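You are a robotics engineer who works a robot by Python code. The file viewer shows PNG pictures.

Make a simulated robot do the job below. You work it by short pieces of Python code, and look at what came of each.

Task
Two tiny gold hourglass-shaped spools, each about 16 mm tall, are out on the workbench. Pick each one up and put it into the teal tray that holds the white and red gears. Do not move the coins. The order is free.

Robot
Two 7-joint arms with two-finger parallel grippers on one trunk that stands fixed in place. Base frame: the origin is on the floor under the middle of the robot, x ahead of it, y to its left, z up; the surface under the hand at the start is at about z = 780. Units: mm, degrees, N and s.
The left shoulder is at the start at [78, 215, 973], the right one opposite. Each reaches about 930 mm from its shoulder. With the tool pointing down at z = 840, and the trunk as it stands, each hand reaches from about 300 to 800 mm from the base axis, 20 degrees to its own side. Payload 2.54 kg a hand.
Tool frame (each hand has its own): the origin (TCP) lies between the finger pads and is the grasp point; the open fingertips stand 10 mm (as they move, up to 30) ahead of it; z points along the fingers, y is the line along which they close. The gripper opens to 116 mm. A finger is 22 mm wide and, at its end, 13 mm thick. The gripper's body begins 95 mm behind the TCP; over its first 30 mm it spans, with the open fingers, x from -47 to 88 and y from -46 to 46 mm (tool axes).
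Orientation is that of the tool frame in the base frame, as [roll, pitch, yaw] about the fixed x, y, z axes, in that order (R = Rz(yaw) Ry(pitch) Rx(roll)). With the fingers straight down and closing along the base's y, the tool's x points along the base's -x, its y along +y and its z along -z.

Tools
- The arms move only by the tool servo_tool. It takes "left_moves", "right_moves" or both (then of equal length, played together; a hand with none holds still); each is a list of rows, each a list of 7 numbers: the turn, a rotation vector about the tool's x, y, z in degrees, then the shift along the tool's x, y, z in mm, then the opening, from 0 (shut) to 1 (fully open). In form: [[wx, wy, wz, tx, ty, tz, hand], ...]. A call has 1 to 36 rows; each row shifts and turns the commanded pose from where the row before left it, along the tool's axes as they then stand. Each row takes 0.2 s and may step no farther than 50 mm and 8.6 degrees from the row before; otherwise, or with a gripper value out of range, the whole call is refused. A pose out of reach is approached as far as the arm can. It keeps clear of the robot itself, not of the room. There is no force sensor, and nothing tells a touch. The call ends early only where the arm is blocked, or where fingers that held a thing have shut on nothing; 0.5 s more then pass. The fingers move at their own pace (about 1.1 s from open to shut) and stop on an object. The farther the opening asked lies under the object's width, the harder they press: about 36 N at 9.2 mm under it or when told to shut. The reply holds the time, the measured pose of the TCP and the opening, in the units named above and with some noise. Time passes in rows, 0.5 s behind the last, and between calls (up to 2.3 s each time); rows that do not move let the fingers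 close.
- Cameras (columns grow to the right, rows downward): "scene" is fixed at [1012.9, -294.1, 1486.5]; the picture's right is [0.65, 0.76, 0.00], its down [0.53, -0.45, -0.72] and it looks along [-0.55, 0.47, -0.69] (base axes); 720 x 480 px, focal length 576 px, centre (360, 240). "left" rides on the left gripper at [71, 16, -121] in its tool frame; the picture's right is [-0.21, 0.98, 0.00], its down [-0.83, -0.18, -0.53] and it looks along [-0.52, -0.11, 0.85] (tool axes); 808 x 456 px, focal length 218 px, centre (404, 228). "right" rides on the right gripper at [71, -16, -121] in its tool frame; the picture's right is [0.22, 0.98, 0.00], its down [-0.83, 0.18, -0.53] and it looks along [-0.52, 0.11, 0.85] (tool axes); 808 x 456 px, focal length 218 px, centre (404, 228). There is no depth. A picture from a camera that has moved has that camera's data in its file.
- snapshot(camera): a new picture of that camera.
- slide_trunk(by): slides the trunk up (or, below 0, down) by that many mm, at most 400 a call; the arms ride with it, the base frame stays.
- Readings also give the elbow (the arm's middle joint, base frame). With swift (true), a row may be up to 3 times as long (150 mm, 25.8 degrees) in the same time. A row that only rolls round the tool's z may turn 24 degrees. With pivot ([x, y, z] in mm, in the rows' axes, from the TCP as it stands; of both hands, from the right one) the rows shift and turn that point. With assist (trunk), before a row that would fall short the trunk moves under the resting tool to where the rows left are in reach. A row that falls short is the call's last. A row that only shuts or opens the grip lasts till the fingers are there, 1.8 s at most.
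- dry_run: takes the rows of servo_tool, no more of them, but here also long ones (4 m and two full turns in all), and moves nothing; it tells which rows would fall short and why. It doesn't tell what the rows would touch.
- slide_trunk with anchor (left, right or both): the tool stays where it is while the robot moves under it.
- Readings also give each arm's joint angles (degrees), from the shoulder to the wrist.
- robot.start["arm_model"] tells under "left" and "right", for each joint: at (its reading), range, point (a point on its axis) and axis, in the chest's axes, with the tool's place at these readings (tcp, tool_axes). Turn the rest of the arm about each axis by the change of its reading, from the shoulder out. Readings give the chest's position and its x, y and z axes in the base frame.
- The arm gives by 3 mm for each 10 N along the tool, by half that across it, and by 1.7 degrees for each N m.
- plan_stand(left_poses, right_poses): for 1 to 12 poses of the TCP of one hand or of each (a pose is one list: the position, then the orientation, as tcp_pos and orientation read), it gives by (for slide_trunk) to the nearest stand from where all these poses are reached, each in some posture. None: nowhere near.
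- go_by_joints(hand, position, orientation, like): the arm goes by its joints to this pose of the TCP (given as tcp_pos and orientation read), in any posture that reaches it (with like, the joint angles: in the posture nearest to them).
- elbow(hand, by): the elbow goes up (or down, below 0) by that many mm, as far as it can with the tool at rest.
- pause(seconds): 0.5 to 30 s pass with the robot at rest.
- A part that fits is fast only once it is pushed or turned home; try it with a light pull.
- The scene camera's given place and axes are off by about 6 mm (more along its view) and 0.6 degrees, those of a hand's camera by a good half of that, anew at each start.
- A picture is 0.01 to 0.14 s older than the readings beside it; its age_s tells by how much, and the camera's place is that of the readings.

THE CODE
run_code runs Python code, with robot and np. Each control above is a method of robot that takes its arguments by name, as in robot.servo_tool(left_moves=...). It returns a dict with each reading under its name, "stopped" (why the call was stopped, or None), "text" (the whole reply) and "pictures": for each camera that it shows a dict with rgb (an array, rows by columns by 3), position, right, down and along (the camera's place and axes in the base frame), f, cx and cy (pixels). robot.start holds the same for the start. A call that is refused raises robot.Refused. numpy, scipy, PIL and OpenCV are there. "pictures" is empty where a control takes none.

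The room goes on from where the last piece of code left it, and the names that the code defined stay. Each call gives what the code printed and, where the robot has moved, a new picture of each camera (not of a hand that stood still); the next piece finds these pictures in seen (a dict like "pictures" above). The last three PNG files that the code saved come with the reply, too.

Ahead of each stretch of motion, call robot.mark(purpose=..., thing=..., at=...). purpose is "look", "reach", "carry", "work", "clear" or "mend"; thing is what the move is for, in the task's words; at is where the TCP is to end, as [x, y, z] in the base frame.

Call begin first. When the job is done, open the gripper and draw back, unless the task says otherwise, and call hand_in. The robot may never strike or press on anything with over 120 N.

Request:
begin()

```text
The code runs in /workdir/runs/start0.
t: 0.0
left_tcp_pos: [468.6, 335.5, 1097.5]
left_orientation: [-180.0, -0.1, 179.9]
left_grip_width: 116.1
left_joint angles: [-14.0, 139.0, 34.4, 82.6, 136.8, -104.7, 20.5]
left_elbow: [159.4, 437.2, 1233.3]
right_tcp_pos: [504.1, -170.5, 1111.5]
right_orientation: [179.8, 0.1, 180.0]
right_grip_width: 115.9
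right_joint angles: [136.2, 32.6, -98.0, 76.0, -54.9, 115.2, -131.2]
right_elbow: [290.1, -387.9, 1191.5]
trunk travel left (down, up): [-210.0, 80.0]
chest position: [47.4, 0.1, 972.7]
chest axes: [[1.0, -0.0002, 0.0], [0.0002, 1.0, 0.0], [0.0, 0.0, 1.0]]
at 0 s; pictures: scene, right, left
```

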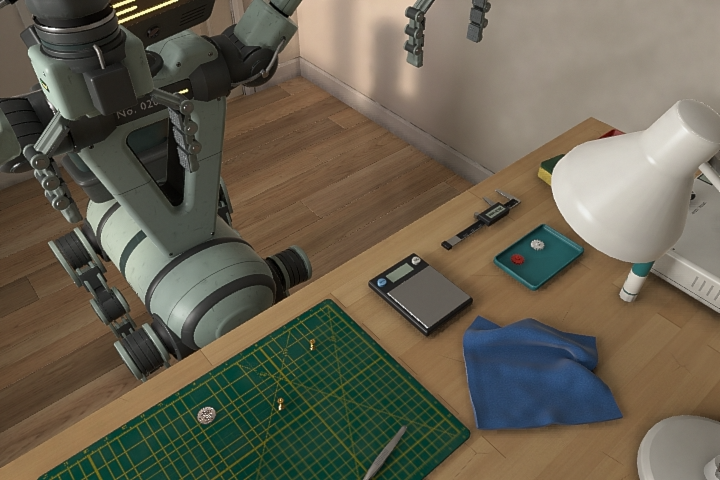

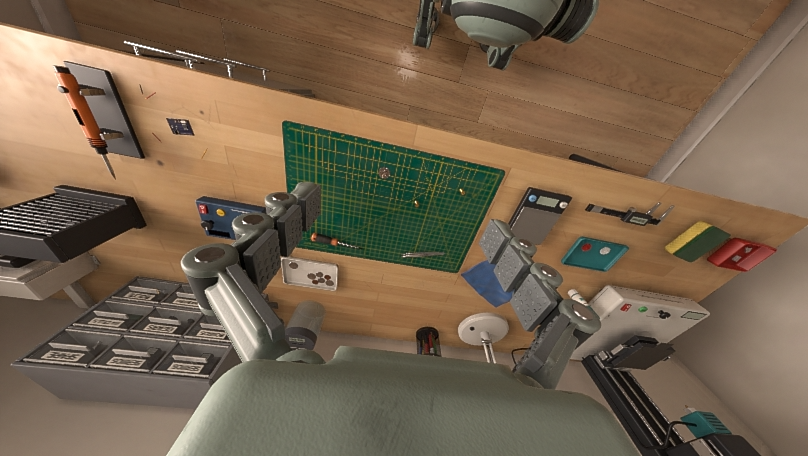

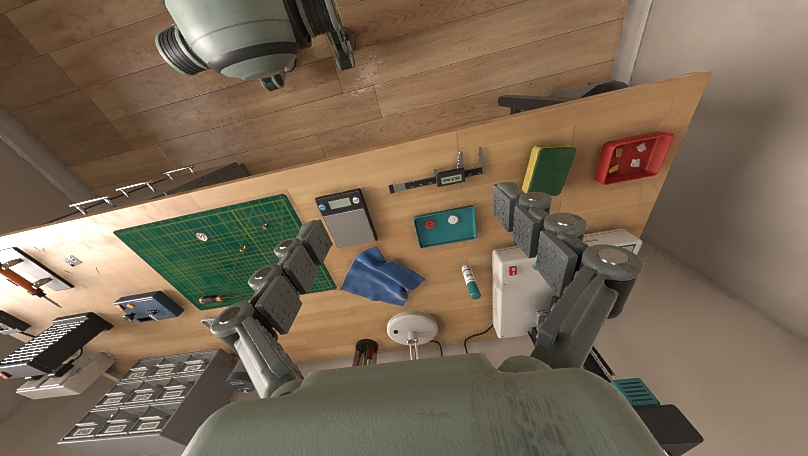

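```python
from PIL import Image
import cv2
S=robot.start
print(S.keys())
P=S['pictures']
for k,p in P.items(): print(k,{a:b for a,b in p.items() if a!='rgb'})
print(S['arm_model'])
def crop(p,u,v,r=30,s=8,name='c.png'):
    im=Image.fromarray(p['rgb']).crop((u-r,v-r,u+r,v+r)).resize((2*r*s,2*r*s),Image.BICUBIC)
    if name: im.save(name)
    return im
def ray(p,u,v):
    d=np.array(p['along'])+np.array(p['right'])*(u-p['cx'])/p['f']+np.array(p['down'])*(v-p['cy'])/p['f']
    return np.array(p['position'],float),d/np.linalg.norm(d)
def onz(p,u,v,z):
    o,d=ray(p,u,v); return o+d*(z-o[2])/d[2]
def proj(p,X):
    d=np.array(X,float)-np.array(p['position']); z=d@np.array(p['along'])
    return np.array([p['cx']+p['f']*(d@np.array(p['right']))/z,p['cy']+p['f']*(d@np.array(p['down']))/z])
def tri(rs):
    A=sum(np.eye(3)-np.outer(d,d) for o,d in rs); b=sum((np.eye(3)-np.outer(d,d))@o for o,d in rs)
    X=np.linalg.solve(A,b); return X,[float(np.linalg.norm((np.eye(3)-np.outer(d,d))@(X-o))) for o,d in rs]
crop(P['scene'],280,380,90,5,'a.png')
crop(P['right'],420,200,70,6,'b.png')
Image.fromarray(P['scene']['rgb']).resize((1440,960),Image.BICUBIC).save('c.png')
```

```text
dict_keys(['stopped', 'text', 't', 'left_tcp_pos', 'left_orientation', 'left_grip_width', 'left_joint angles', 'left_elbow', 'right_tcp_pos', 'right_orientation', 'right_grip_width', 'right_joint angles', 'right_elbow', 'trunk travel left (down, up)', 'chest position', 'chest axes', 'pictures', 'arm_model'])
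scene {'position': array([1012.9, -294.1, 1486.5]), 'right': array([0.6524, 0.7579, 0.    ]), 'down': array([ 0.5252, -0.4521, -0.721 ]), 'along': array([-0.5464,  0.4704, -0.6929]), 'f': 575.7, 'cx': 360.0, 'cy': 240.0, 'age_s': 0.05}
right {'position': array([ 433.6, -185.7, 1232.8]), 'right': array([-2.139e-01,  9.768e-01,  6.000e-04]), 'down': array([0.8244, 0.1802, 0.5365]), 'along': array([ 0.524 ,  0.1152, -0.8439]), 'f': 217.8, 'cx': 404.0, 'cy': 228.0, 'age_s': 0.045}
left {'position': array([ 398.2,  349.2, 1217.7]), 'right': array([0.2154, 0.9765, 0.0012]), 'down': array([ 0.825 , -0.1826,  0.5349]), 'along': array([ 0.5225, -0.1142, -0.845 ]), 'f': 217.8, 'cx': 404.0, 'cy': 228.0, 'age_s': 0.022}
{'left': {'at': [-14.0, 139.0, 34.44, 82.59, 136.82, -104.69, 20.49], 'range': [[-66.0, 170.0], [-23.0, 147.0], [-147.0, 147.0], [2.0, 144.0], [-164.0, 164.0], [-115.0, 115.0], [-172.0, 172.0]], 'point': [[30.0, 150.6, 0.0], [30.0, 215.0, 0.0], [49.2, 283.9, 76.9], [111.7, 436.1, 259.5], [211.6, 413.4, 301.2], [421.1, 335.1, 359.8], [421.1, 335.1, 304.8]], 'axis': [[0.0, -1.0, 0.0], [0.9703, 0.0, -0.242], [-0.1826, -0.6561, -0.7322], [0.4177, 0.6224, -0.6619], [-0.9061, 0.3386, -0.2535], [-0.3501, -0.9367, 0.0], [0.0, -0.0001, 1.0]], 'slides': [False, False, False, False, False, False, False], 'tcp': [421.1, 335.1, 124.8], 'tool_axes': [[-1.0, 0.0001, 0.0], [0.0001, 1.0, 0.0001], [0.0, 0.0001, -1.0]]}, 'right': {'at': [136.23, 32.58, -98.02, 76.03, -54.86, 115.16, -131.23], 'range': [[-66.0, 170.0], [-23.0, 147.0], [-147.0, 147.0], [2.0, 144.0], [-164.0, 164.0], [-115.0, 115.0], [-172.0, 172.0]], 'point': [[30.0, -150.6, 0.0], [30.0, -215.0, 0.0], [91.2, -271.5, 63.9], [243.4, -386.8, 218.7], [317.4, -327.3, 275.6], [455.3, -170.2, 374.3], [455.4, -170.1, 319.3]], 'axis':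 [[0.0, -1.0, 0.0], [0.7221, 0.0, -0.6918], [0.5829, -0.5385, 0.6084], [-0.663, 0.1176, 0.7393], [0.5965, 0.6797, 0.4269], [-0.7515, 0.6598, -0.0003], [0.0014, 0.0012, -1.0]], 'slides': [False, False, False, False, False, False, False], 'tcp': [455.6, -169.9, 139.3], 'tool_axes': [[-1.0, 0.0009, -0.0014], [0.0009, 1.0, 0.0012], [0.0014, 0.0012, -1.0]]}}
at 0 s; pictures: a.png, b.png, c.png
```

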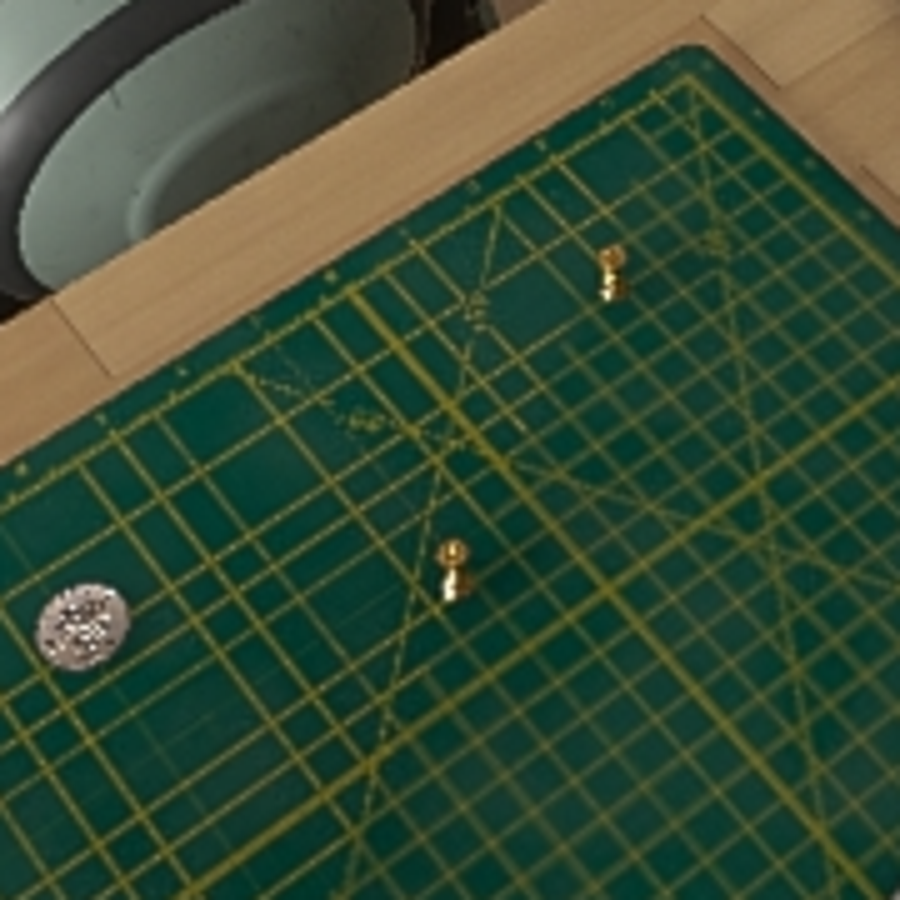

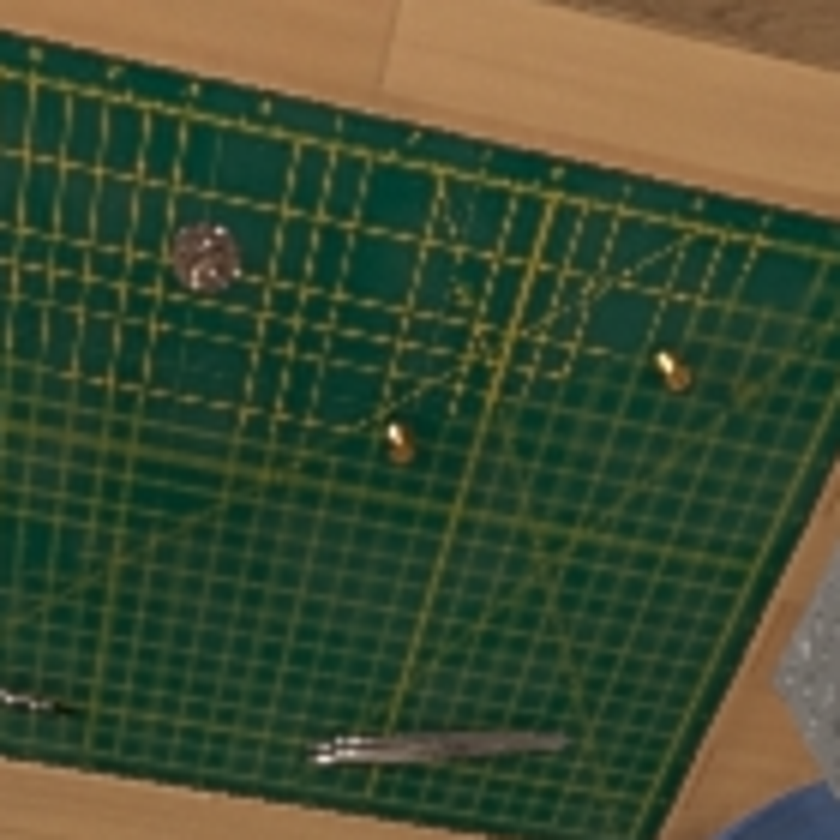

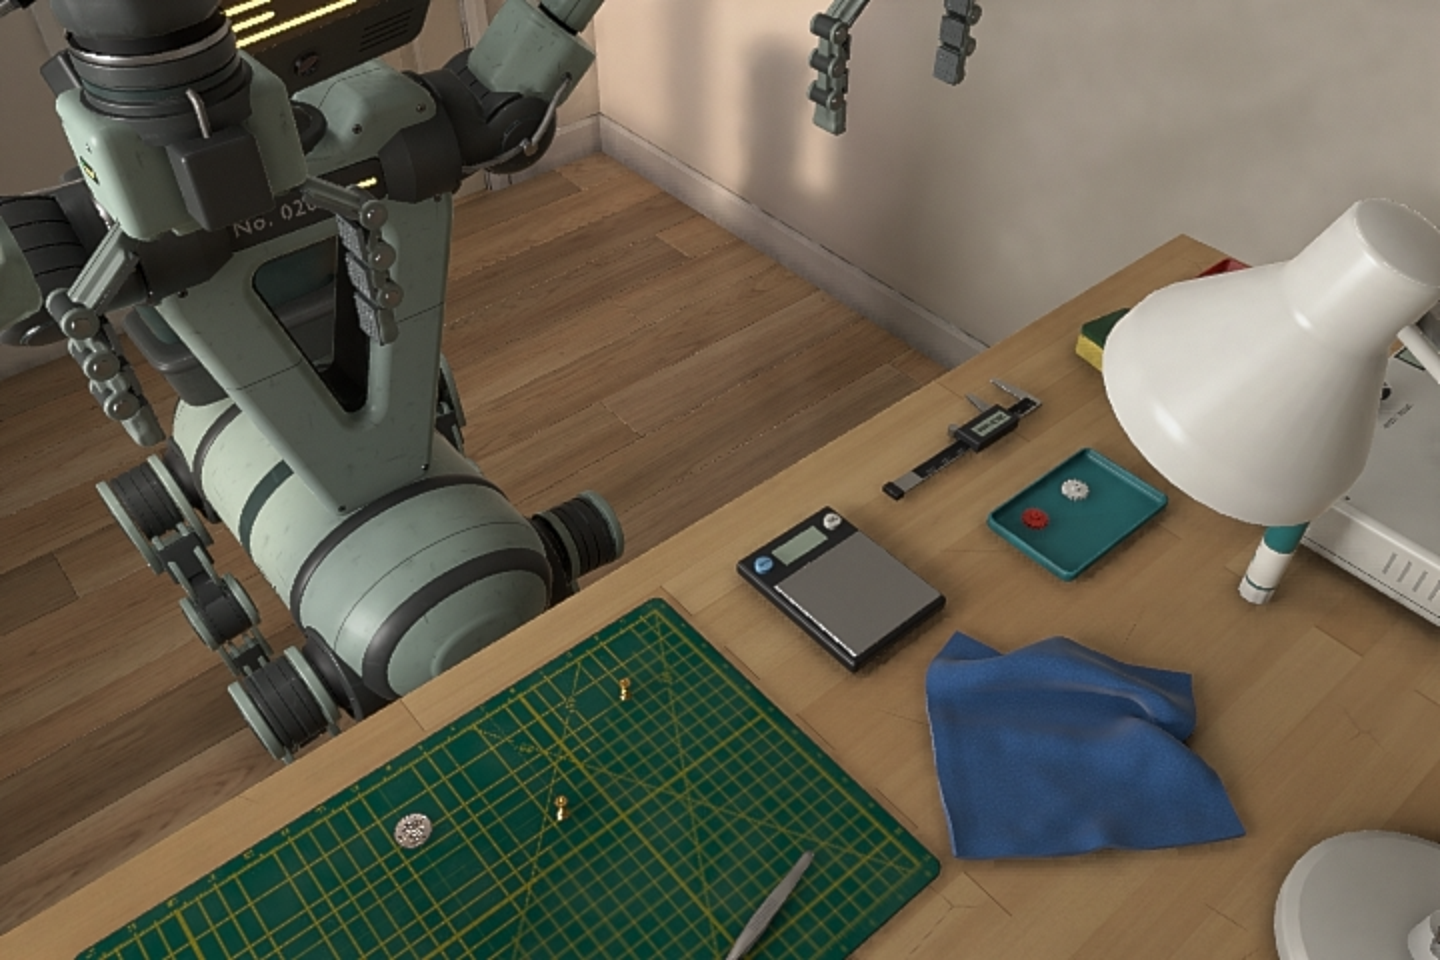

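```python
crop(P['left'],245,240,60,7,'a.png')
crop(P['left'],445,230,50,8,'b.png')
crop(P['right'],595,255,50,8,'c.png')
sc,R_,L_=P['scene'],P['right'],P['left']
print('A',tri([ray(sc,312.3,344.8),ray(R_,462,191.8),ray(L_,266,226)]))
print('B',tri([ray(sc,280.7,404),ray(R_,416.5,203.7),ray(L_,243,248)]))
print('coin',tri([ray(sc,206.6,415.4),ray(R_,384.5,173),ray(L_,202,236.5)]))
print('white',tri([ray(sc,537.5,244.5),ray(R_,605,250),ray(L_,453,219.5)]))
print('red',tri([ray(sc,517.5,259),ray(R_,586.5,247),ray(L_,429.5,224.5)]))
for u,v in [(493,260),(543,224),(584,250),(534,290)]: print(onz(sc,u,v,790))
print('lamp base',tri([ray(R_,483,328),ray(L_,413,327)]))
for z in (1000,1100,1150,1200,1250): print(z,onz(sc,620,200,z),onz(sc,552,185,z),onz(sc,700,120,z))
```

```text
A (array([588.68585733, -20.21450922, 790.37639076]), [1.9412983653912692, 2.210790702647159, 1.5828376628380565])
B (array([ 636.46963044, -110.78136949,  789.86409883]), [1.002009153290684, 2.7795039895032185, 2.309963267566354])
coin (array([ 584.8454185 , -193.05278141,  784.87750899]), [2.3854249596362957, 1.9907270232761385, 2.2794280073981215])
white (array([669.10936497, 407.33499843, 782.8339288 ]), [3.20191695066532, 2.067178443599138, 1.5486927625898133])
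red (array([669.60303608, 351.73927305, 784.34887334]), [2.675486375983937, 2.0051480387939264, 0.9842492205739134])
[646.74046952 316.87225469 790.        ]
[646.86161687 455.21208169 790.        ]
[733.05167589 453.75752959 790.        ]
[733.01274674 314.52949784 790.        ]
lamp base (array([1061.16983622,  234.52995767,  777.92989995]), [0.34673909647403056, 0.346739096474037])
1000 [ 794.7396731  344.7470395 1000.       ] [ 717.42599543  303.37022803 1000.        ] [ 770.30532443  613.46212174 1000.        ]
1100 [ 839.58249466  213.43212902 1100.        ] [ 778.16063152  180.56031477 1100.        ] [ 820.17062259  426.91286752 1100.        ]
1150 [ 862.00390544  147.77467377 1150.        ] [ 808.52794956  119.15535814 1150.        ] [ 845.10327167  333.63824042 1150.        ]
1200 [ 884.42531622   82.11721853 1200.        ] [ 838.89526761   57.7504015  1200.        ] [ 870.03592076  240.36361331 1200.        ]
1250 [ 906.846727     16.45976329 1250.        ] [ 869.26258565   -3.65455513 1250.        ] [ 894.96856984  147.08898621 1250.        ]
at 0 s; pictures: a.png, b.png, c.png
```

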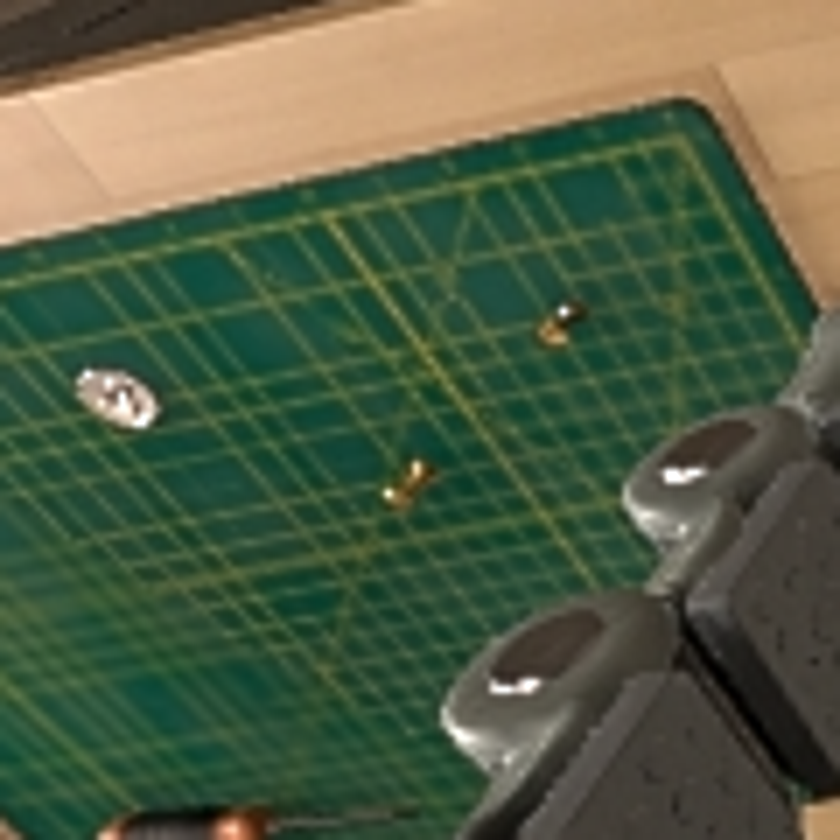

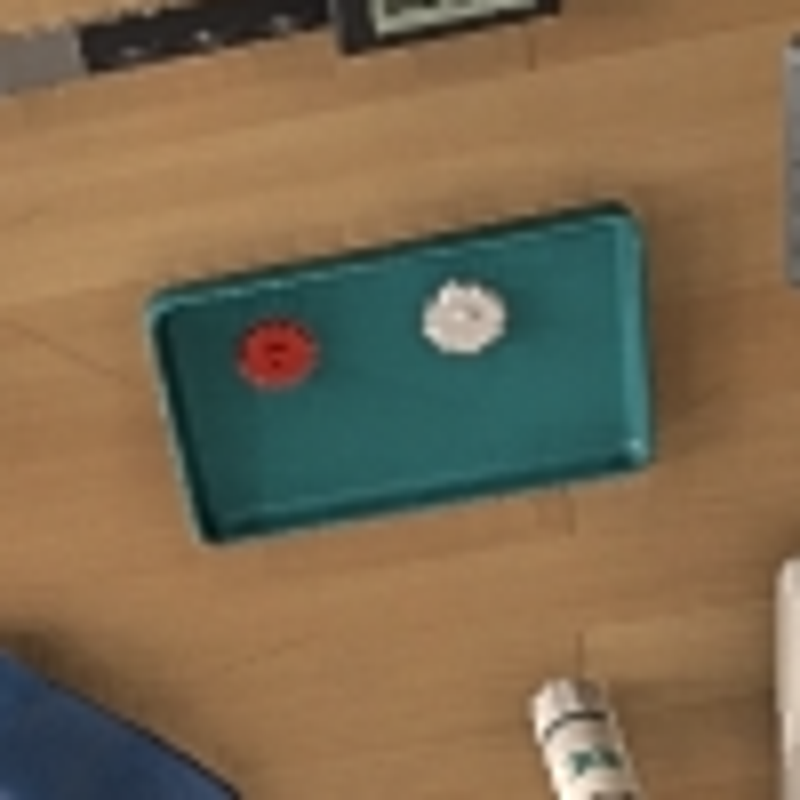

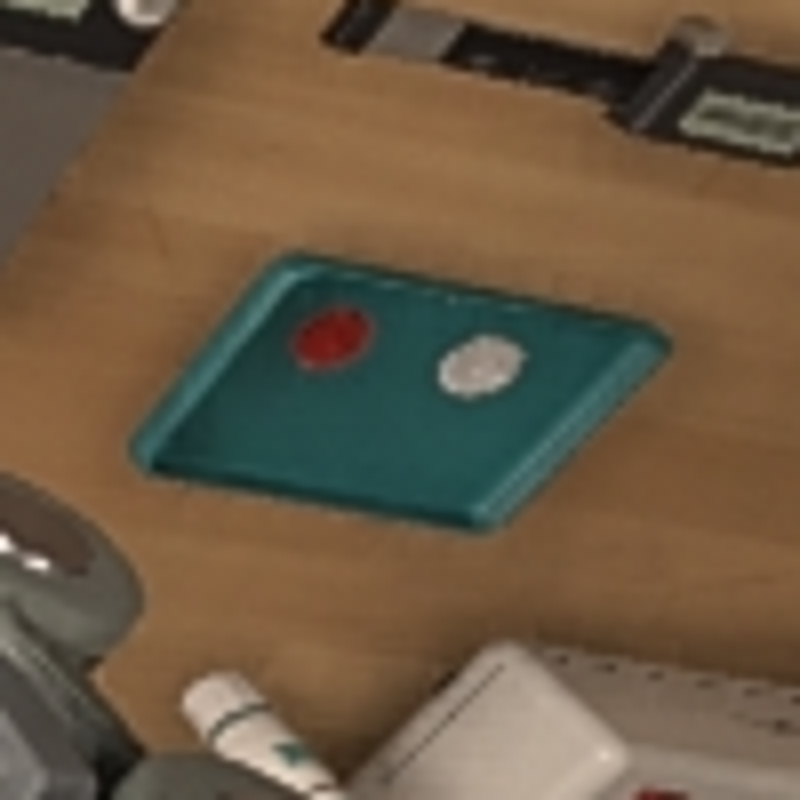

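```python
Image.fromarray(sc['rgb']).crop((540,85,720,275)).resize((900,950),Image.BICUBIC).save('a.png')
Image.fromarray(R_['rgb']).crop((440,290,700,456)).resize((1300,830),Image.BICUBIC).save('b.png')
Image.fromarray(L_['rgb']).crop((280,290,480,400)).resize((1200,660),Image.BICUBIC).save('c.png')
from scipy.spatial.transform import Rotation as Rot
def Rm(o): return Rot.from_euler('xyz',o,degrees=True).as_matrix()
def rows_from(p0,R0,poses):
    rows=[];p=np.array(p0,float);R=R0
    for q,Q,g in poses:
        q=np.array(q,float)
        w=Rot.from_matrix(R.T@Q).as_rotvec(degrees=True); t=R.T@(q-p)
        rows.append([*map(float,w),*map(float,t),float(g)]); p=q;R=Q
    return rows
D=Rm([180,0,180])
print(D.round(2))
p0=S['left_tcp_pos'];R0=Rm(S['left_orientation'])
way=[(589,-20,870),(589,-20,812),(589,-20,880),(703,405,880),(703,405,812),(703,405,880),(636,-111,870),(636,-111,812),(636,-111,870),(703,360,870),(703,360,812)]
r=robot.dry_run(left_moves=rows_from(p0,R0,[(w,D,0.3) for w in way]))
print(r['text'])
print(onz(sc,700,470,800))
```

```text
[[-1.  0.  0.]
 [ 0.  1.  0.]
 [ 0.  0. -1.]]
left hand would fall short: row 1, 2, 3, 4, 5, 6, 7, 8, 9, 10, 11 (row 1: joint 1, 2 at its end (1 is at the shoulder); short by 172.0 mm and 0.0 degrees; another posture of the arm reaches the last pose; with assist the robot looks for a place from which the rows are in reach)
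[1046.99754965  221.94549896  800.        ]
at 0 s; pictures: scene, a.png, b.png, c.png
```

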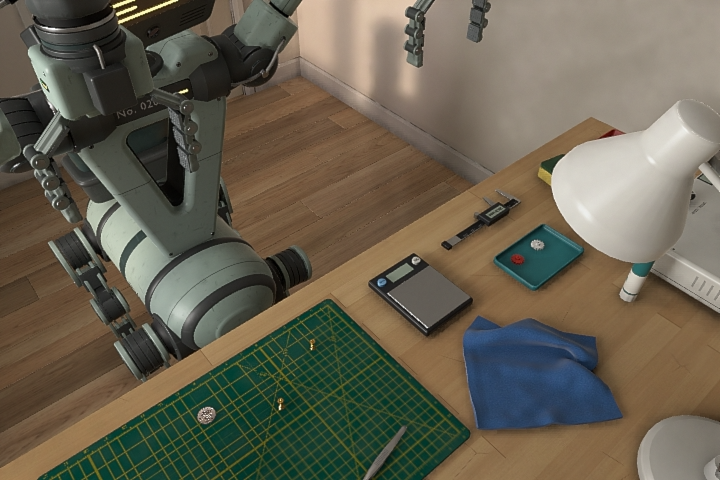

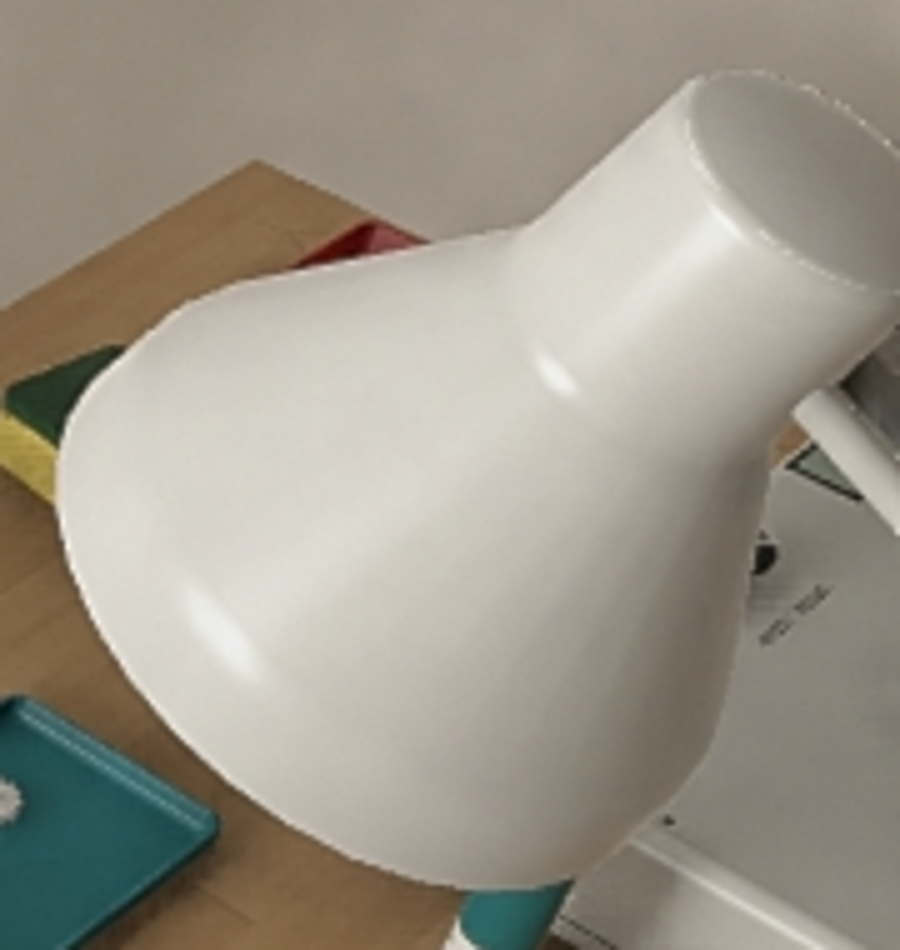

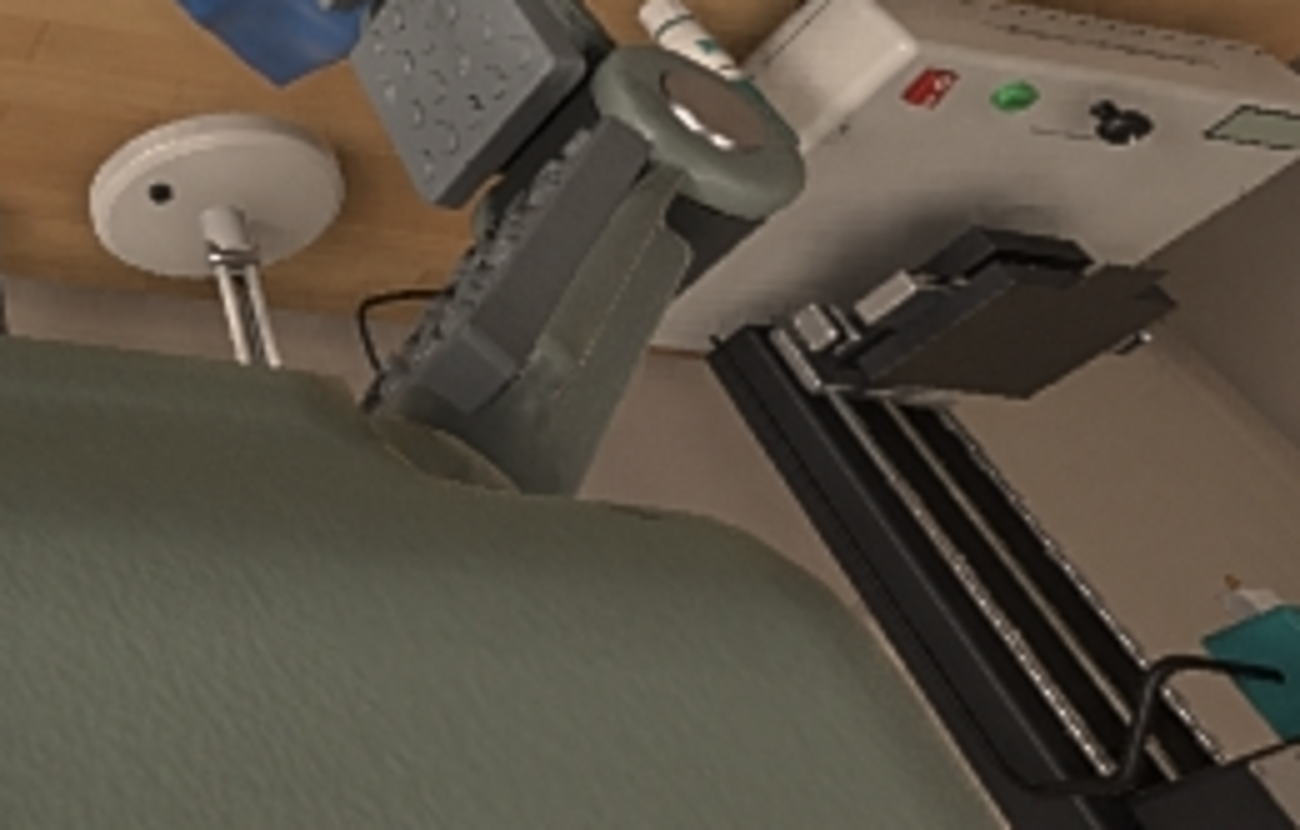

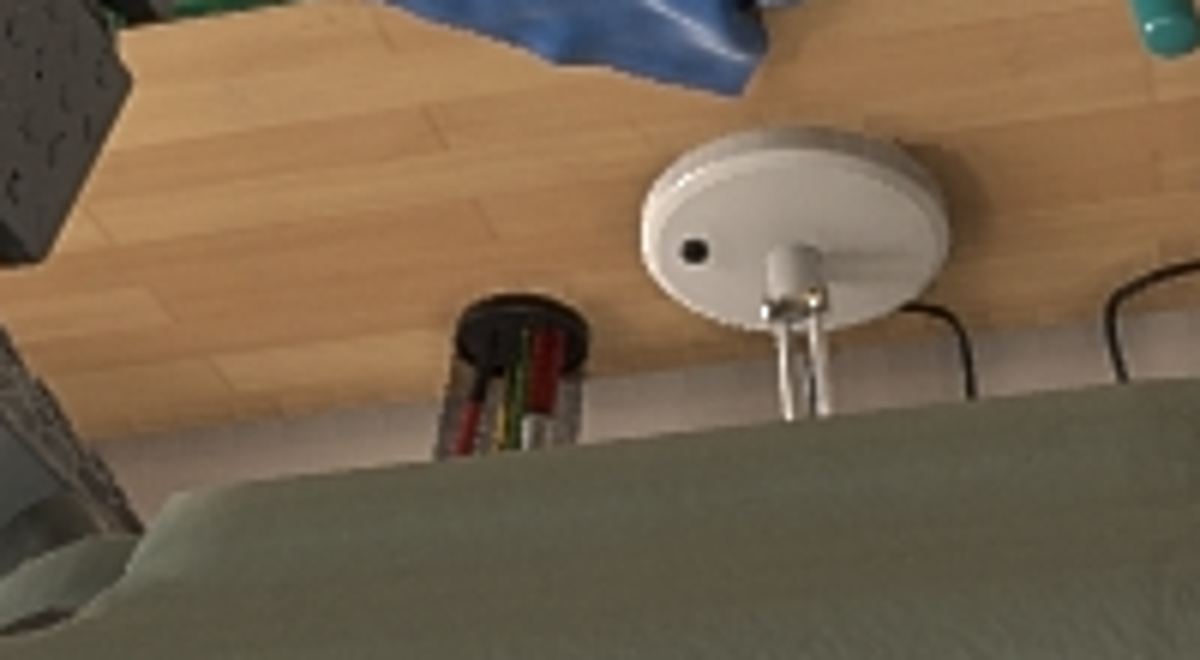

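```python
from scipy.optimize import least_squares
# lamp rim fit
rim=np.array([(130,345),(80,400),(57,480),(70,560),(110,650),(170,730),(250,800),(350,860),(450,887),(520,890),(575,877),(640,830)])/5+[540,85]
cap=np.array([(688,110),(700,78),(750,70),(820,92),(880,135),(700,165),(740,220),(800,265),(870,290)])/5+[540,85]
def lampres(x,z):
    c=np.array([x[0],x[1],z]); n=np.array([x[2],x[3],1.]); n/=np.linalg.norm(n)
    out=[]
    for pts,cc,r in ((rim,c,x[4]),(cap,c+n*x[5],x[6])):
        for u,v in pts:
            o,d=ray(sc,u,v); X=o+d*((cc-o)@n)/(d@n); out.append(np.linalg.norm(X-cc)-r)
    return out
for z in (1020,1060,1100,1140,1180,1220):
    c=onz(sc,617,205,z)
    s=least_squares(lampres,[c[0],c[1],.2,.2,75,150,28],args=(z,))
    print(z,s.x.round(2),round(s.cost,1),'dir axis',np.degrees(np.arctan2(s.x[3],s.x[2])).round(),'dir base',np.degrees(np.arctan2(235-s.x[1],1055-s.x[0])).round())
AM=S['arm_model']; CH=np.array(S['chest position'])
def fk(side,q,chest=None,allp=False):
    m=AM[side]; chest=CH if chest is None else np.array(chest)
    R=np.eye(3);t=np.zeros(3);pts=[]
    for i in range(7):
        a=np.array(m['axis'][i]);a/=np.linalg.norm(a);p=np.array(m['point'][i])
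        pts.append(R@p+t+chest)
        Ri=Rot.from_rotvec(a*np.radians(q[i]-m['at'][i])).as_matrix()
        t=R@(p-Ri@p)+t;R=R@Ri
    T=R@np.array(m['tcp'])+t+chest; A=R@np.array(m['tool_axes']).T
    return (T,A,pts) if allp else (T,A)
def ik(side,p,R,q0,w=0.02):
    lo,hi=np.array(AM[side]['range']).T
    q0=np.clip(q0,lo+1,hi-1)
    def f(q):
        T,A=fk(side,q); return np.r_[T-p,5*Rot.from_matrix(A.T@R).as_rotvec(degrees=True),w*(q-q0)]
    s=least_squares(f,q0,bounds=(lo,hi)); return s.x,np.linalg.norm(s.fun[:6])
rng=np.random.default_rng(0)
lo,hi=np.array(AM['left']['range']).T
for p in [(589,-20,870),(636,-111,812),(703,385,812)]:
    print(p)
    for k in range(10):
        q0=np.array(S['left_joint angles']) if k==0 else rng.uniform(lo,hi)
        q,e=ik('left',np.array(p),D,q0)
        if e<1 or k==0: print(q.round(),round(e,1),fk('left',q,allp=True)[2][3].round())
```

```text
1020 [8.0168e+02 3.0663e+02 3.7000e-01 5.0000e-02 8.5570e+01 1.5100e+02
 3.0360e+01] 2.1 dir axis 7.0 dir base -16.0
1060 [8.1964e+02 2.5643e+02 3.8000e-01 3.0000e-02 7.8340e+01 4.5256e+02
 5.6349e+02] 0.2 dir axis 4.0 dir base -5.0
1100 [8.3777e+02 2.0480e+02 3.8000e-01 3.0000e-02 7.0990e+01 4.1012e+02
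 5.1064e+02] 0.2 dir axis 4.0 dir base 8.0
1140 [8.5589e+02 1.5317e+02 3.8000e-01 3.0000e-02 6.3650e+01 3.6767e+02
 4.5780e+02] 0.2 dir axis 4.0 dir base 22.0
1180 [8.7402e+02 1.0154e+02 3.8000e-01 3.0000e-02 5.6300e+01 3.2523e+02
 4.0495e+02] 0.1 dir axis 4.0 dir base 36.0
1220 [8.9214e+02 4.9900e+01 3.8000e-01 3.0000e-02 4.8950e+01 2.8279e+02
 3.5210e+02] 0.1 dir axis 4.0 dir base 49.0
(589, -20, 870)
[-66. 147.  79.  99. 109. -77.  64.] 100.8 [ 357.  389. 1093.]
[ 130.    2. -133.   73.  143.  -73.   46.] 0.0 [ 353.  210. 1190.]
[  95.   11.  -75.   73.  -90.  107. -117.] 0.0 [ 423.  261. 1007.]
[ 110.   12.  -98.   73.  -71.   92. -120.] 0.0 [ 405.  266. 1086.]
(636, -111, 812)
[-66. 147.  72. 102. 107. -60.  65.] 184.5 [ 358.  390. 1091.]
[  79.  -15.  -45.   46.   46. -114.   47.] 0.0 [408. 110. 924.]
[  84.  -11.  -58.   46.   62. -108.   51.] 0.0 [417. 130. 949.]
[  82.  -13.  -53.   46.   56. -111.   49.] 0.0 [414. 123. 938.]
[  78.  -17.  -40.   46.   40. -115.   45.] 0.0 [405. 103. 917.]
(703, 385, 812)
[-66. 147.  45.  48. 126. -82.   4.] 4.7 [ 358.  394. 1082.]
[ 87.  -5.  63.  45. 112. 106. 143.] 0.0 [428. 204. 960.]
[116.   3. 147.  45.  29.  76. 154.] 0.0 [ 398.  247. 1110.]
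[112.  -1. 131.  45.  46.  80. 149.] 0.0 [ 408.  221. 1090.]
[104.  -6. 109.  45.  68.  88. 144.] 0.0 [ 419.  198. 1051.]
at 0 s; pictures: none, as the robot has not moved
```

```python
np.set_printoptions(suppress=True,precision=1,linewidth=160)
qs=np.array(S['left_joint angles'])
H=np.array([589,-20,920.])
for q0 in ([130,2,-133,73,143,-73,46],[120,10,-110,73,120,-85,55],[105,12,-90,73,100,-100,60]):
    q,e=ik('left',H,D,np.array(q0,float)); print('end',q,e)
    a=np.array(p0);d=(H-a)/np.linalg.norm(H-a)
    for s in np.linspace(0,1,9):
        T,A,pts=fk('left',qs+(q-qs)*s,allp=True)
        print('  ',T,round(np.linalg.norm((T-a)-d*((T-a)@d))),'elb',pts[3],'wr',pts[5],A[:,2])
    qq=q
    for w in way:
        qq,e=ik('left',np.array(w),D,qq); print('     ',w,qq,round(e,1))
print(robot.plan_stand(left_poses=[[*w,180,0,180] for w in way])['text'])
```

```text
end [ 133.1    1.6 -131.    68.8  145.   -79.2   44.9] 0.0014044531673747954
   [ 468.5  335.4 1097.3] 0 elb [ 159.1  436.2 1232.2] wr [ 468.6  335.3 1332.3] [-0.  0. -1.]
   [ 431.4  463.1 1070.2] 82 elb [  82.3  510.  1162.2] wr [ 396.3  531.  1292.5] [ 0.1 -0.3 -0.9]
   [428.1 511.1 986.1] 178 elb [  62.3  554.3 1059.9] wr [ 371.3  645.3 1170.5] [ 0.2 -0.6 -0.8]
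   [475.8 465.7 903.1] 233 elb [107.  564.4 965.8] wr [ 428.   651.  1039.4] [ 0.2 -0.8 -0.6]
   [541.1 344.4 866.3] 215 elb [197.9 539.6 917.3] wr [534.  555.1 970.1] [ 0.  -0.9 -0.4]
   [577.7 190.8 873.1] 141 elb [298.8 483.9 932.7] wr [623.8 394.3 981.1] [-0.2 -0.9 -0.5]
   [574.8  57.1 888.2] 63 elb [ 370.6  404.4 1005.3] wr [ 654.5  219.2 1038.7] [-0.3 -0.7 -0.6]
   [566.5 -16.6 893.4] 35 elb [ 386.8  310.1 1107.4] wr [ 632.    73.8 1100.2] [-0.3 -0.4 -0.9]
   [589. -20. 920.] 0 elb [ 342.2  209.8 1202.4] wr [ 589.  -20. 1155.] [ 0. -0. -1.]
      (589, -20, 870) [ 130.3    1.7 -132.7   73.   143.2  -73.    46.5] 0.0
      (589, -20, 812) [ 126.5    1.1 -135.    76.1  141.   -66.3   48.1] 0.0
      (589, -20, 880) [ 130.9    1.8 -132.4   72.3  143.5  -74.2   46.2] 0.0
      (703, 405, 880) [ 117.2   28.  -142.2   35.7  134.4  -89.7   -3.8] 0.0
      (703, 405, 812) [ 114.    30.4 -142.9   42.3  133.6  -81.6   -1.4] 0.0
      (703, 405, 880) [ 117.2   28.  -142.2   35.7  134.4  -89.7   -3.8] 0.0
      (636, -111, 870) [ 118.8  -15.3 -132.2   41.   145.5  -84.4   42.1] 0.0
      (636, -111, 812) [ 115.5  -14.6 -134.    45.8  144.   -77.5   43.8] 0.0
      (636, -111, 870) [ 118.8  -15.3 -132.2   41.1  145.5  -84.4   42.1] 0.0
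      (703, 360, 870) [ 119.4   26.6 -143.1   43.5  135.5  -85.9    2.6] 0.0
      (703, 360, 812) [ 116.2   28.2 -143.8   48.1  134.6  -79.2    4.2] 0.0
end [ 120.9    8.6 -108.8   68.8  123.2  -89.6   55. ] 0.0012772120510773574
   [ 468.5  335.4 1097.3] 0 elb [ 159.1  436.2 1232.2] wr [ 468.6  335.3 1332.3] [-0.  0. -1.]
   [ 432.   463.4 1075.9] 77 elb [  86.9  506.6 1167.3] wr [ 399.4  517.5 1302.3] [ 0.1 -0.2 -1. ]
   [421.2 523.3 997.6] 174 elb [  63.   551.  1072.1] wr [ 368.4  633.5 1198.4] [ 0.2 -0.5 -0.9]
   [458.  500.4 910.1] 241 elb [ 96.1 565.1 979.2] wr [ 408.7  658.8 1076.6] [ 0.2 -0.7 -0.7]
   [522.4 404.8 858.4] 248 elb [174.6 547.9 920.5] wr [503.1 592.3 998.7] [ 0.1 -0.8 -0.6]
   [575.  267.8 853.7] 195 elb [271.3 501.5 915.5] wr [599.6 455.3 993.2] [-0.1 -0.8 -0.6]
   [592.9 130.4 874.3] 114 elb [353.2 431.3 964.9] wr [ 649.9  283.5 1043.3] [-0.2 -0.7 -0.7]
   [587.5  28.6 895.5] 44 elb [ 393.6  344.4 1051.4] wr [ 639.2  115.4 1107.7] [-0.2 -0.4 -0.9]
   [589. -20. 920.] 0 elb [ 380.1  248.8 1146.3] wr [ 589.  -20. 1155.] [ 0. -0. -1.]
      (589, -20, 870) [ 117.7    9.6 -110.8   73.   120.8  -84.4   56.9] 0.0
      (589, -20, 812) [ 113.6    9.9 -113.4   76.1  117.7  -78.6   58.6] 0.0
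      (589, -20, 880) [ 118.3    9.4 -110.3   72.3  121.2  -85.4   56.5] 0.0
      (703, 405, 880) [ 111.3   32.3 -118.    35.7  113.4  -95.4    0.1] 0.0
      (703, 405, 812) [ 107.    35.5 -118.6   42.3  112.9  -88.2    2.9] 0.0
      (703, 405, 880) [ 111.3   32.3 -118.    35.7  113.4  -95.4    0.1] 0.0
      (636, -111, 870) [ 111.5  -10.9 -111.    41.   122.5  -90.6   48.1] 0.0
      (636, -111, 812) [ 107.6   -9.5 -113.1   45.8  120.6  -84.6   50.3] 0.0
      (636, -111, 870) [ 111.5  -10.9 -111.    41.1  122.5  -90.6   48.1] 0.0
      (703, 360, 870) [ 112.3   32.  -118.8   43.5  114.7  -92.8    7.4] 0.0
      (703, 360, 812) [ 108.5   34.1 -119.5   48.1  113.9  -86.7    9.3] 0.0
end [ 107.5   10.4  -86.5   68.8  104.  -102.2   60.5] 0.0009898362512496632
   [ 468.5  335.4 1097.3] 0 elb [ 159.1  436.2 1232.2] wr [ 468.6  335.3 1332.3] [-0.  0. -1.]
   [ 432.   463.5 1078.4] 74 elb [  92.2  505.3 1168.8] wr [ 403.3  507.4 1307.5] [ 0.1 -0.2 -1. ]
   [ 415.3  530.9 1003.5] 172 elb [  67.5  549.7 1077. ] wr [ 370.2  622.7 1215.1] [ 0.2 -0.4 -0.9]
   [442.  523.5 913.2] 249 elb [ 93.6 565.1 983.8] wr [ 399.5  659.4 1100.1] [ 0.2 -0.6 -0.8]
   [501.3 447.4 849.8] 273 elb [163.1 550.4 916.7] wr [ 482.9  612.3 1016.1] [ 0.1 -0.7 -0.7]
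   [561.7 325.2 832.6] 238 elb [255.2 507.1 895. ] wr [580.2 493.3 995.7] [-0.1 -0.7 -0.7]
   [595.8 188.8 852.1] 163 elb [342.2 439.6 923.6] wr [ 643.7  327.6 1035.5] [-0.2 -0.6 -0.8]
   [599.5  67.6 885.7] 75 elb [398.6 354.2 992.1] wr [ 645.2  146.7 1102.2] [-0.2 -0.3 -0.9]
   [589. -20. 920.] 0 elb [ 408.7  258.7 1078.6] wr [ 589.  -20. 1155.] [ 0. -0. -1.]
      (589, -20, 870) [103.6  11.9 -88.6  73.  101.5 -97.9  62.1] 0.0
      (589, -20, 812) [ 99.   13.  -91.1  76.1  98.3 -93.   63.3] 0.0
      (589, -20, 880) [104.3  11.7 -88.1  72.3 102.  -98.7  61.8] 0.0
      (703, 405, 880) [ 104.3   34.   -94.6   35.7   94.1 -101.6    1.6] 0.0
      (703, 405, 812) [ 98.6  37.5 -94.9  42.3  94.3 -95.3   4.7] 0.0
      (703, 405, 880) [ 104.3   34.   -94.7   35.7   94.2 -101.6    1.6] 0.0
      (636, -111, 870) [103.5  -9.4 -90.4  41.  100.8 -98.3  51.2] 0.0
      (636, -111, 812) [ 98.7  -7.5 -92.6  45.8  98.8 -93.3  53.4] 0.0
      (636, -111, 870) [103.5  -9.4 -90.4  41.1 100.8 -98.3  51.2] 0.0
      (703, 360, 870) [ 103.7   34.1  -94.7   43.5   95.7 -100.3    9.4] 0.0
      (703, 360, 812) [ 98.9  36.5 -95.3  48.1  95.3 -94.8  11.4] 0.0
by: None
at 0 s; pictures: scene
```

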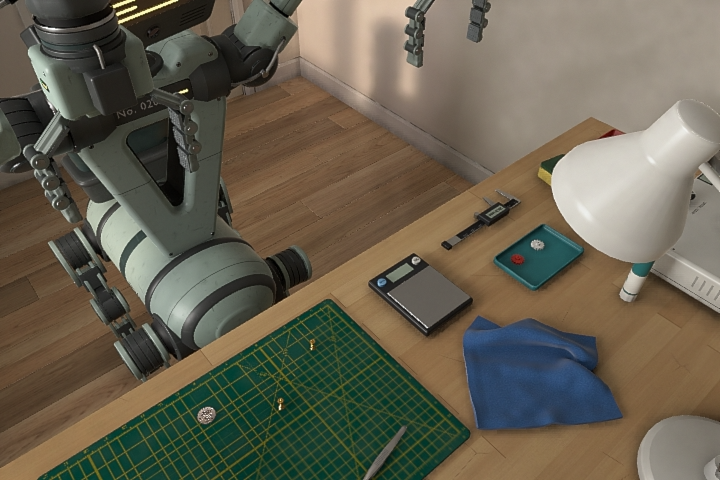

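```python
for w in [(589,-20,920),(589,20,920),(589,-20,870),(589,-20,812),(703,405,880),(703,405,812),(703,360,812),(636,-111,870),(636,-111,850),(636,-111,812)]:
    print(w,robot.plan_stand(left_poses=[[*w,180,0,180]])['text'])
```

```text
(589, -20, 920) by: 0.0
(589, 20, 920) by: 0.0
(589, -20, 870) by: 0.0
(589, -20, 812) by: 0.0
(703, 405, 880) by: None
(703, 405, 812) by: None
(703, 360, 812) by: 0.0
(636, -111, 870) by: None
(636, -111, 850) by: 0.0
(636, -111, 812) by: 0.0
at 0 s; pictures: scene
```

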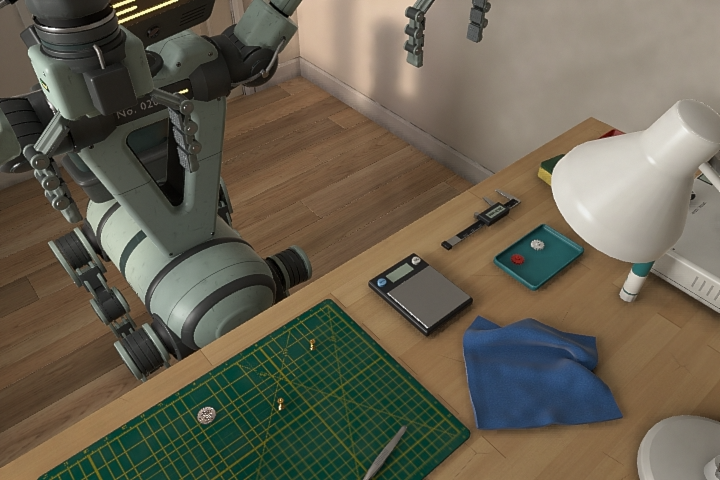

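```python
H=np.array([578,5,920.])
q,e=ik('left',H,D,np.array([133,2,-131,69,145,-79,45.]));print(q,e)
robot.mark(purpose='reach',thing='first gold spool',at=[589,-20,812])
r=robot.go_by_joints(hand='left',position=H.tolist(),orientation=[180,0,180],like=q.tolist())
print(r['text'])
```

```text
[ 135.3    5.6 -131.7   74.7  144.2  -77.6   45.1] 0.0013730388111300163
t: 6.0
left_tcp_pos: [577.5, 4.4, 921.0]
left_orientation: [-180.0, 0.0, 179.8]
left_grip_width: 116.1
left_joint angles: [130.2, 9.5, -122.3, 75.0, 134.8, -81.8, 50.2]
left_elbow: [351.0, 255.6, 1190.3]
right_tcp_pos: [504.0, -170.6, 1111.5]
right_orientation: [179.8, 0.1, 180.0]
right_grip_width: 115.9
right_joint angles: [136.3, 32.6, -98.3, 76.1, -54.7, 115.0, -131.3]
right_elbow: [290.1, -387.9, 1191.5]
trunk travel left (down, up): [-210.0, 80.0]
chest position: [47.3, 0.1, 973.0]
chest axes: [[1.0, 0.0, 0.0002], [0.0, 1.0, 0.0], [-0.0002, 0.0, 1.0]]
at 6 s; pictures: scene, left
```

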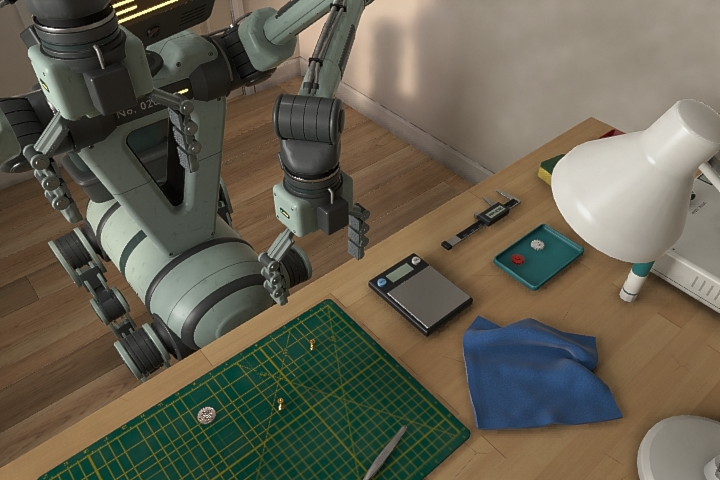

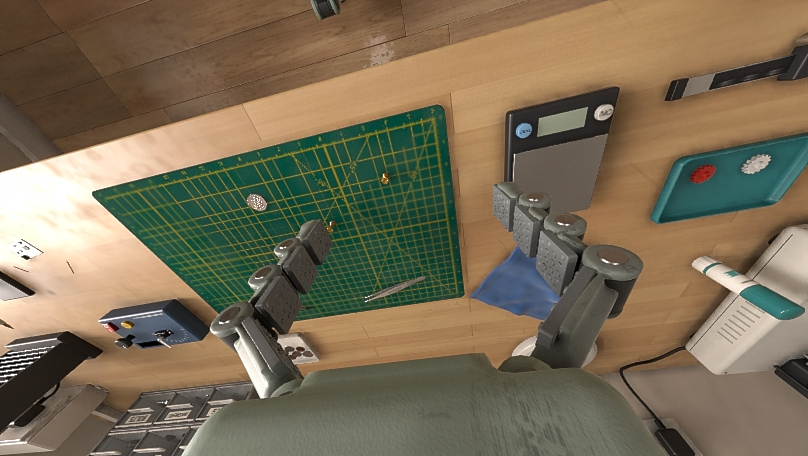

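```python
cur=r
L1=seen['left'];S1=seen['scene']
print({a:b for a,b in L1.items() if a!='rgb'})
crop(L1,385,180,25,16,'a.png')
crop(S1,315,265,70,7,'b.png')
Image.fromarray(L1['rgb']).crop((200,160,660,400)).resize((1380,720),Image.BICUBIC).save('c.png')
print('A',tri([ray(sc,312.3,344.8),ray(R_,462,191.8),ray(L_,265,226.3),ray(L1,385,179.5)]),onz(L1,385,179.5,790))
print('coin',tri([ray(L_,201.8,236.9),ray(L1,257,202)]),tri([ray(R_,384.5,173),ray(L1,257,202)]))
print('red',tri([ray(L_,429.6,224.4),ray(L1,702.5,173.5)]))
way=[(589,-20,850),(589,-20,812),(589,-20,860),(640,200,880),(700,385,860),(700,385,812),(700,385,860),(640,200,880),(636,-111,850),(636,-111,812),(636,-111,860),(640,200,880),(700,348,860),(700,348,812)]
print(robot.dry_run(left_moves=rows_from(cur['left_tcp_pos'],Rm(cur['left_orientation']),[(w,D,0.3) for w in way]))['text'])
```

```text
{'position': array([ 505.9,   19.5, 1040. ]), 'right': array([ 0.2,  1. , -0. ]), 'down': array([ 0.8, -0.2,  0.5]), 'along': array([ 0.5, -0.1, -0.8]), 'f': 217.8, 'cx': 404.0, 'cy': 228.0, 'age_s': 0.036}
A (array([588.5, -21.3, 791.8]), [1.5140749943639646, 1.601214147132922, 1.2575989266998648, 0.875828229828763]) [588.8 -22.4 790. ]
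coin (array([ 585.7, -194.7,  781.8]), [0.9227612776356425, 0.9227612776356814]) (array([ 585.7, -193.8,  783.8]), [1.4191867188156566, 1.4191867188157734])
red (array([667.7, 351. , 784.2]), [1.478070923248184, 1.4780709232483182])
every row is in reach
at 6 s; pictures: scene, a.png, b.png, c.png
```

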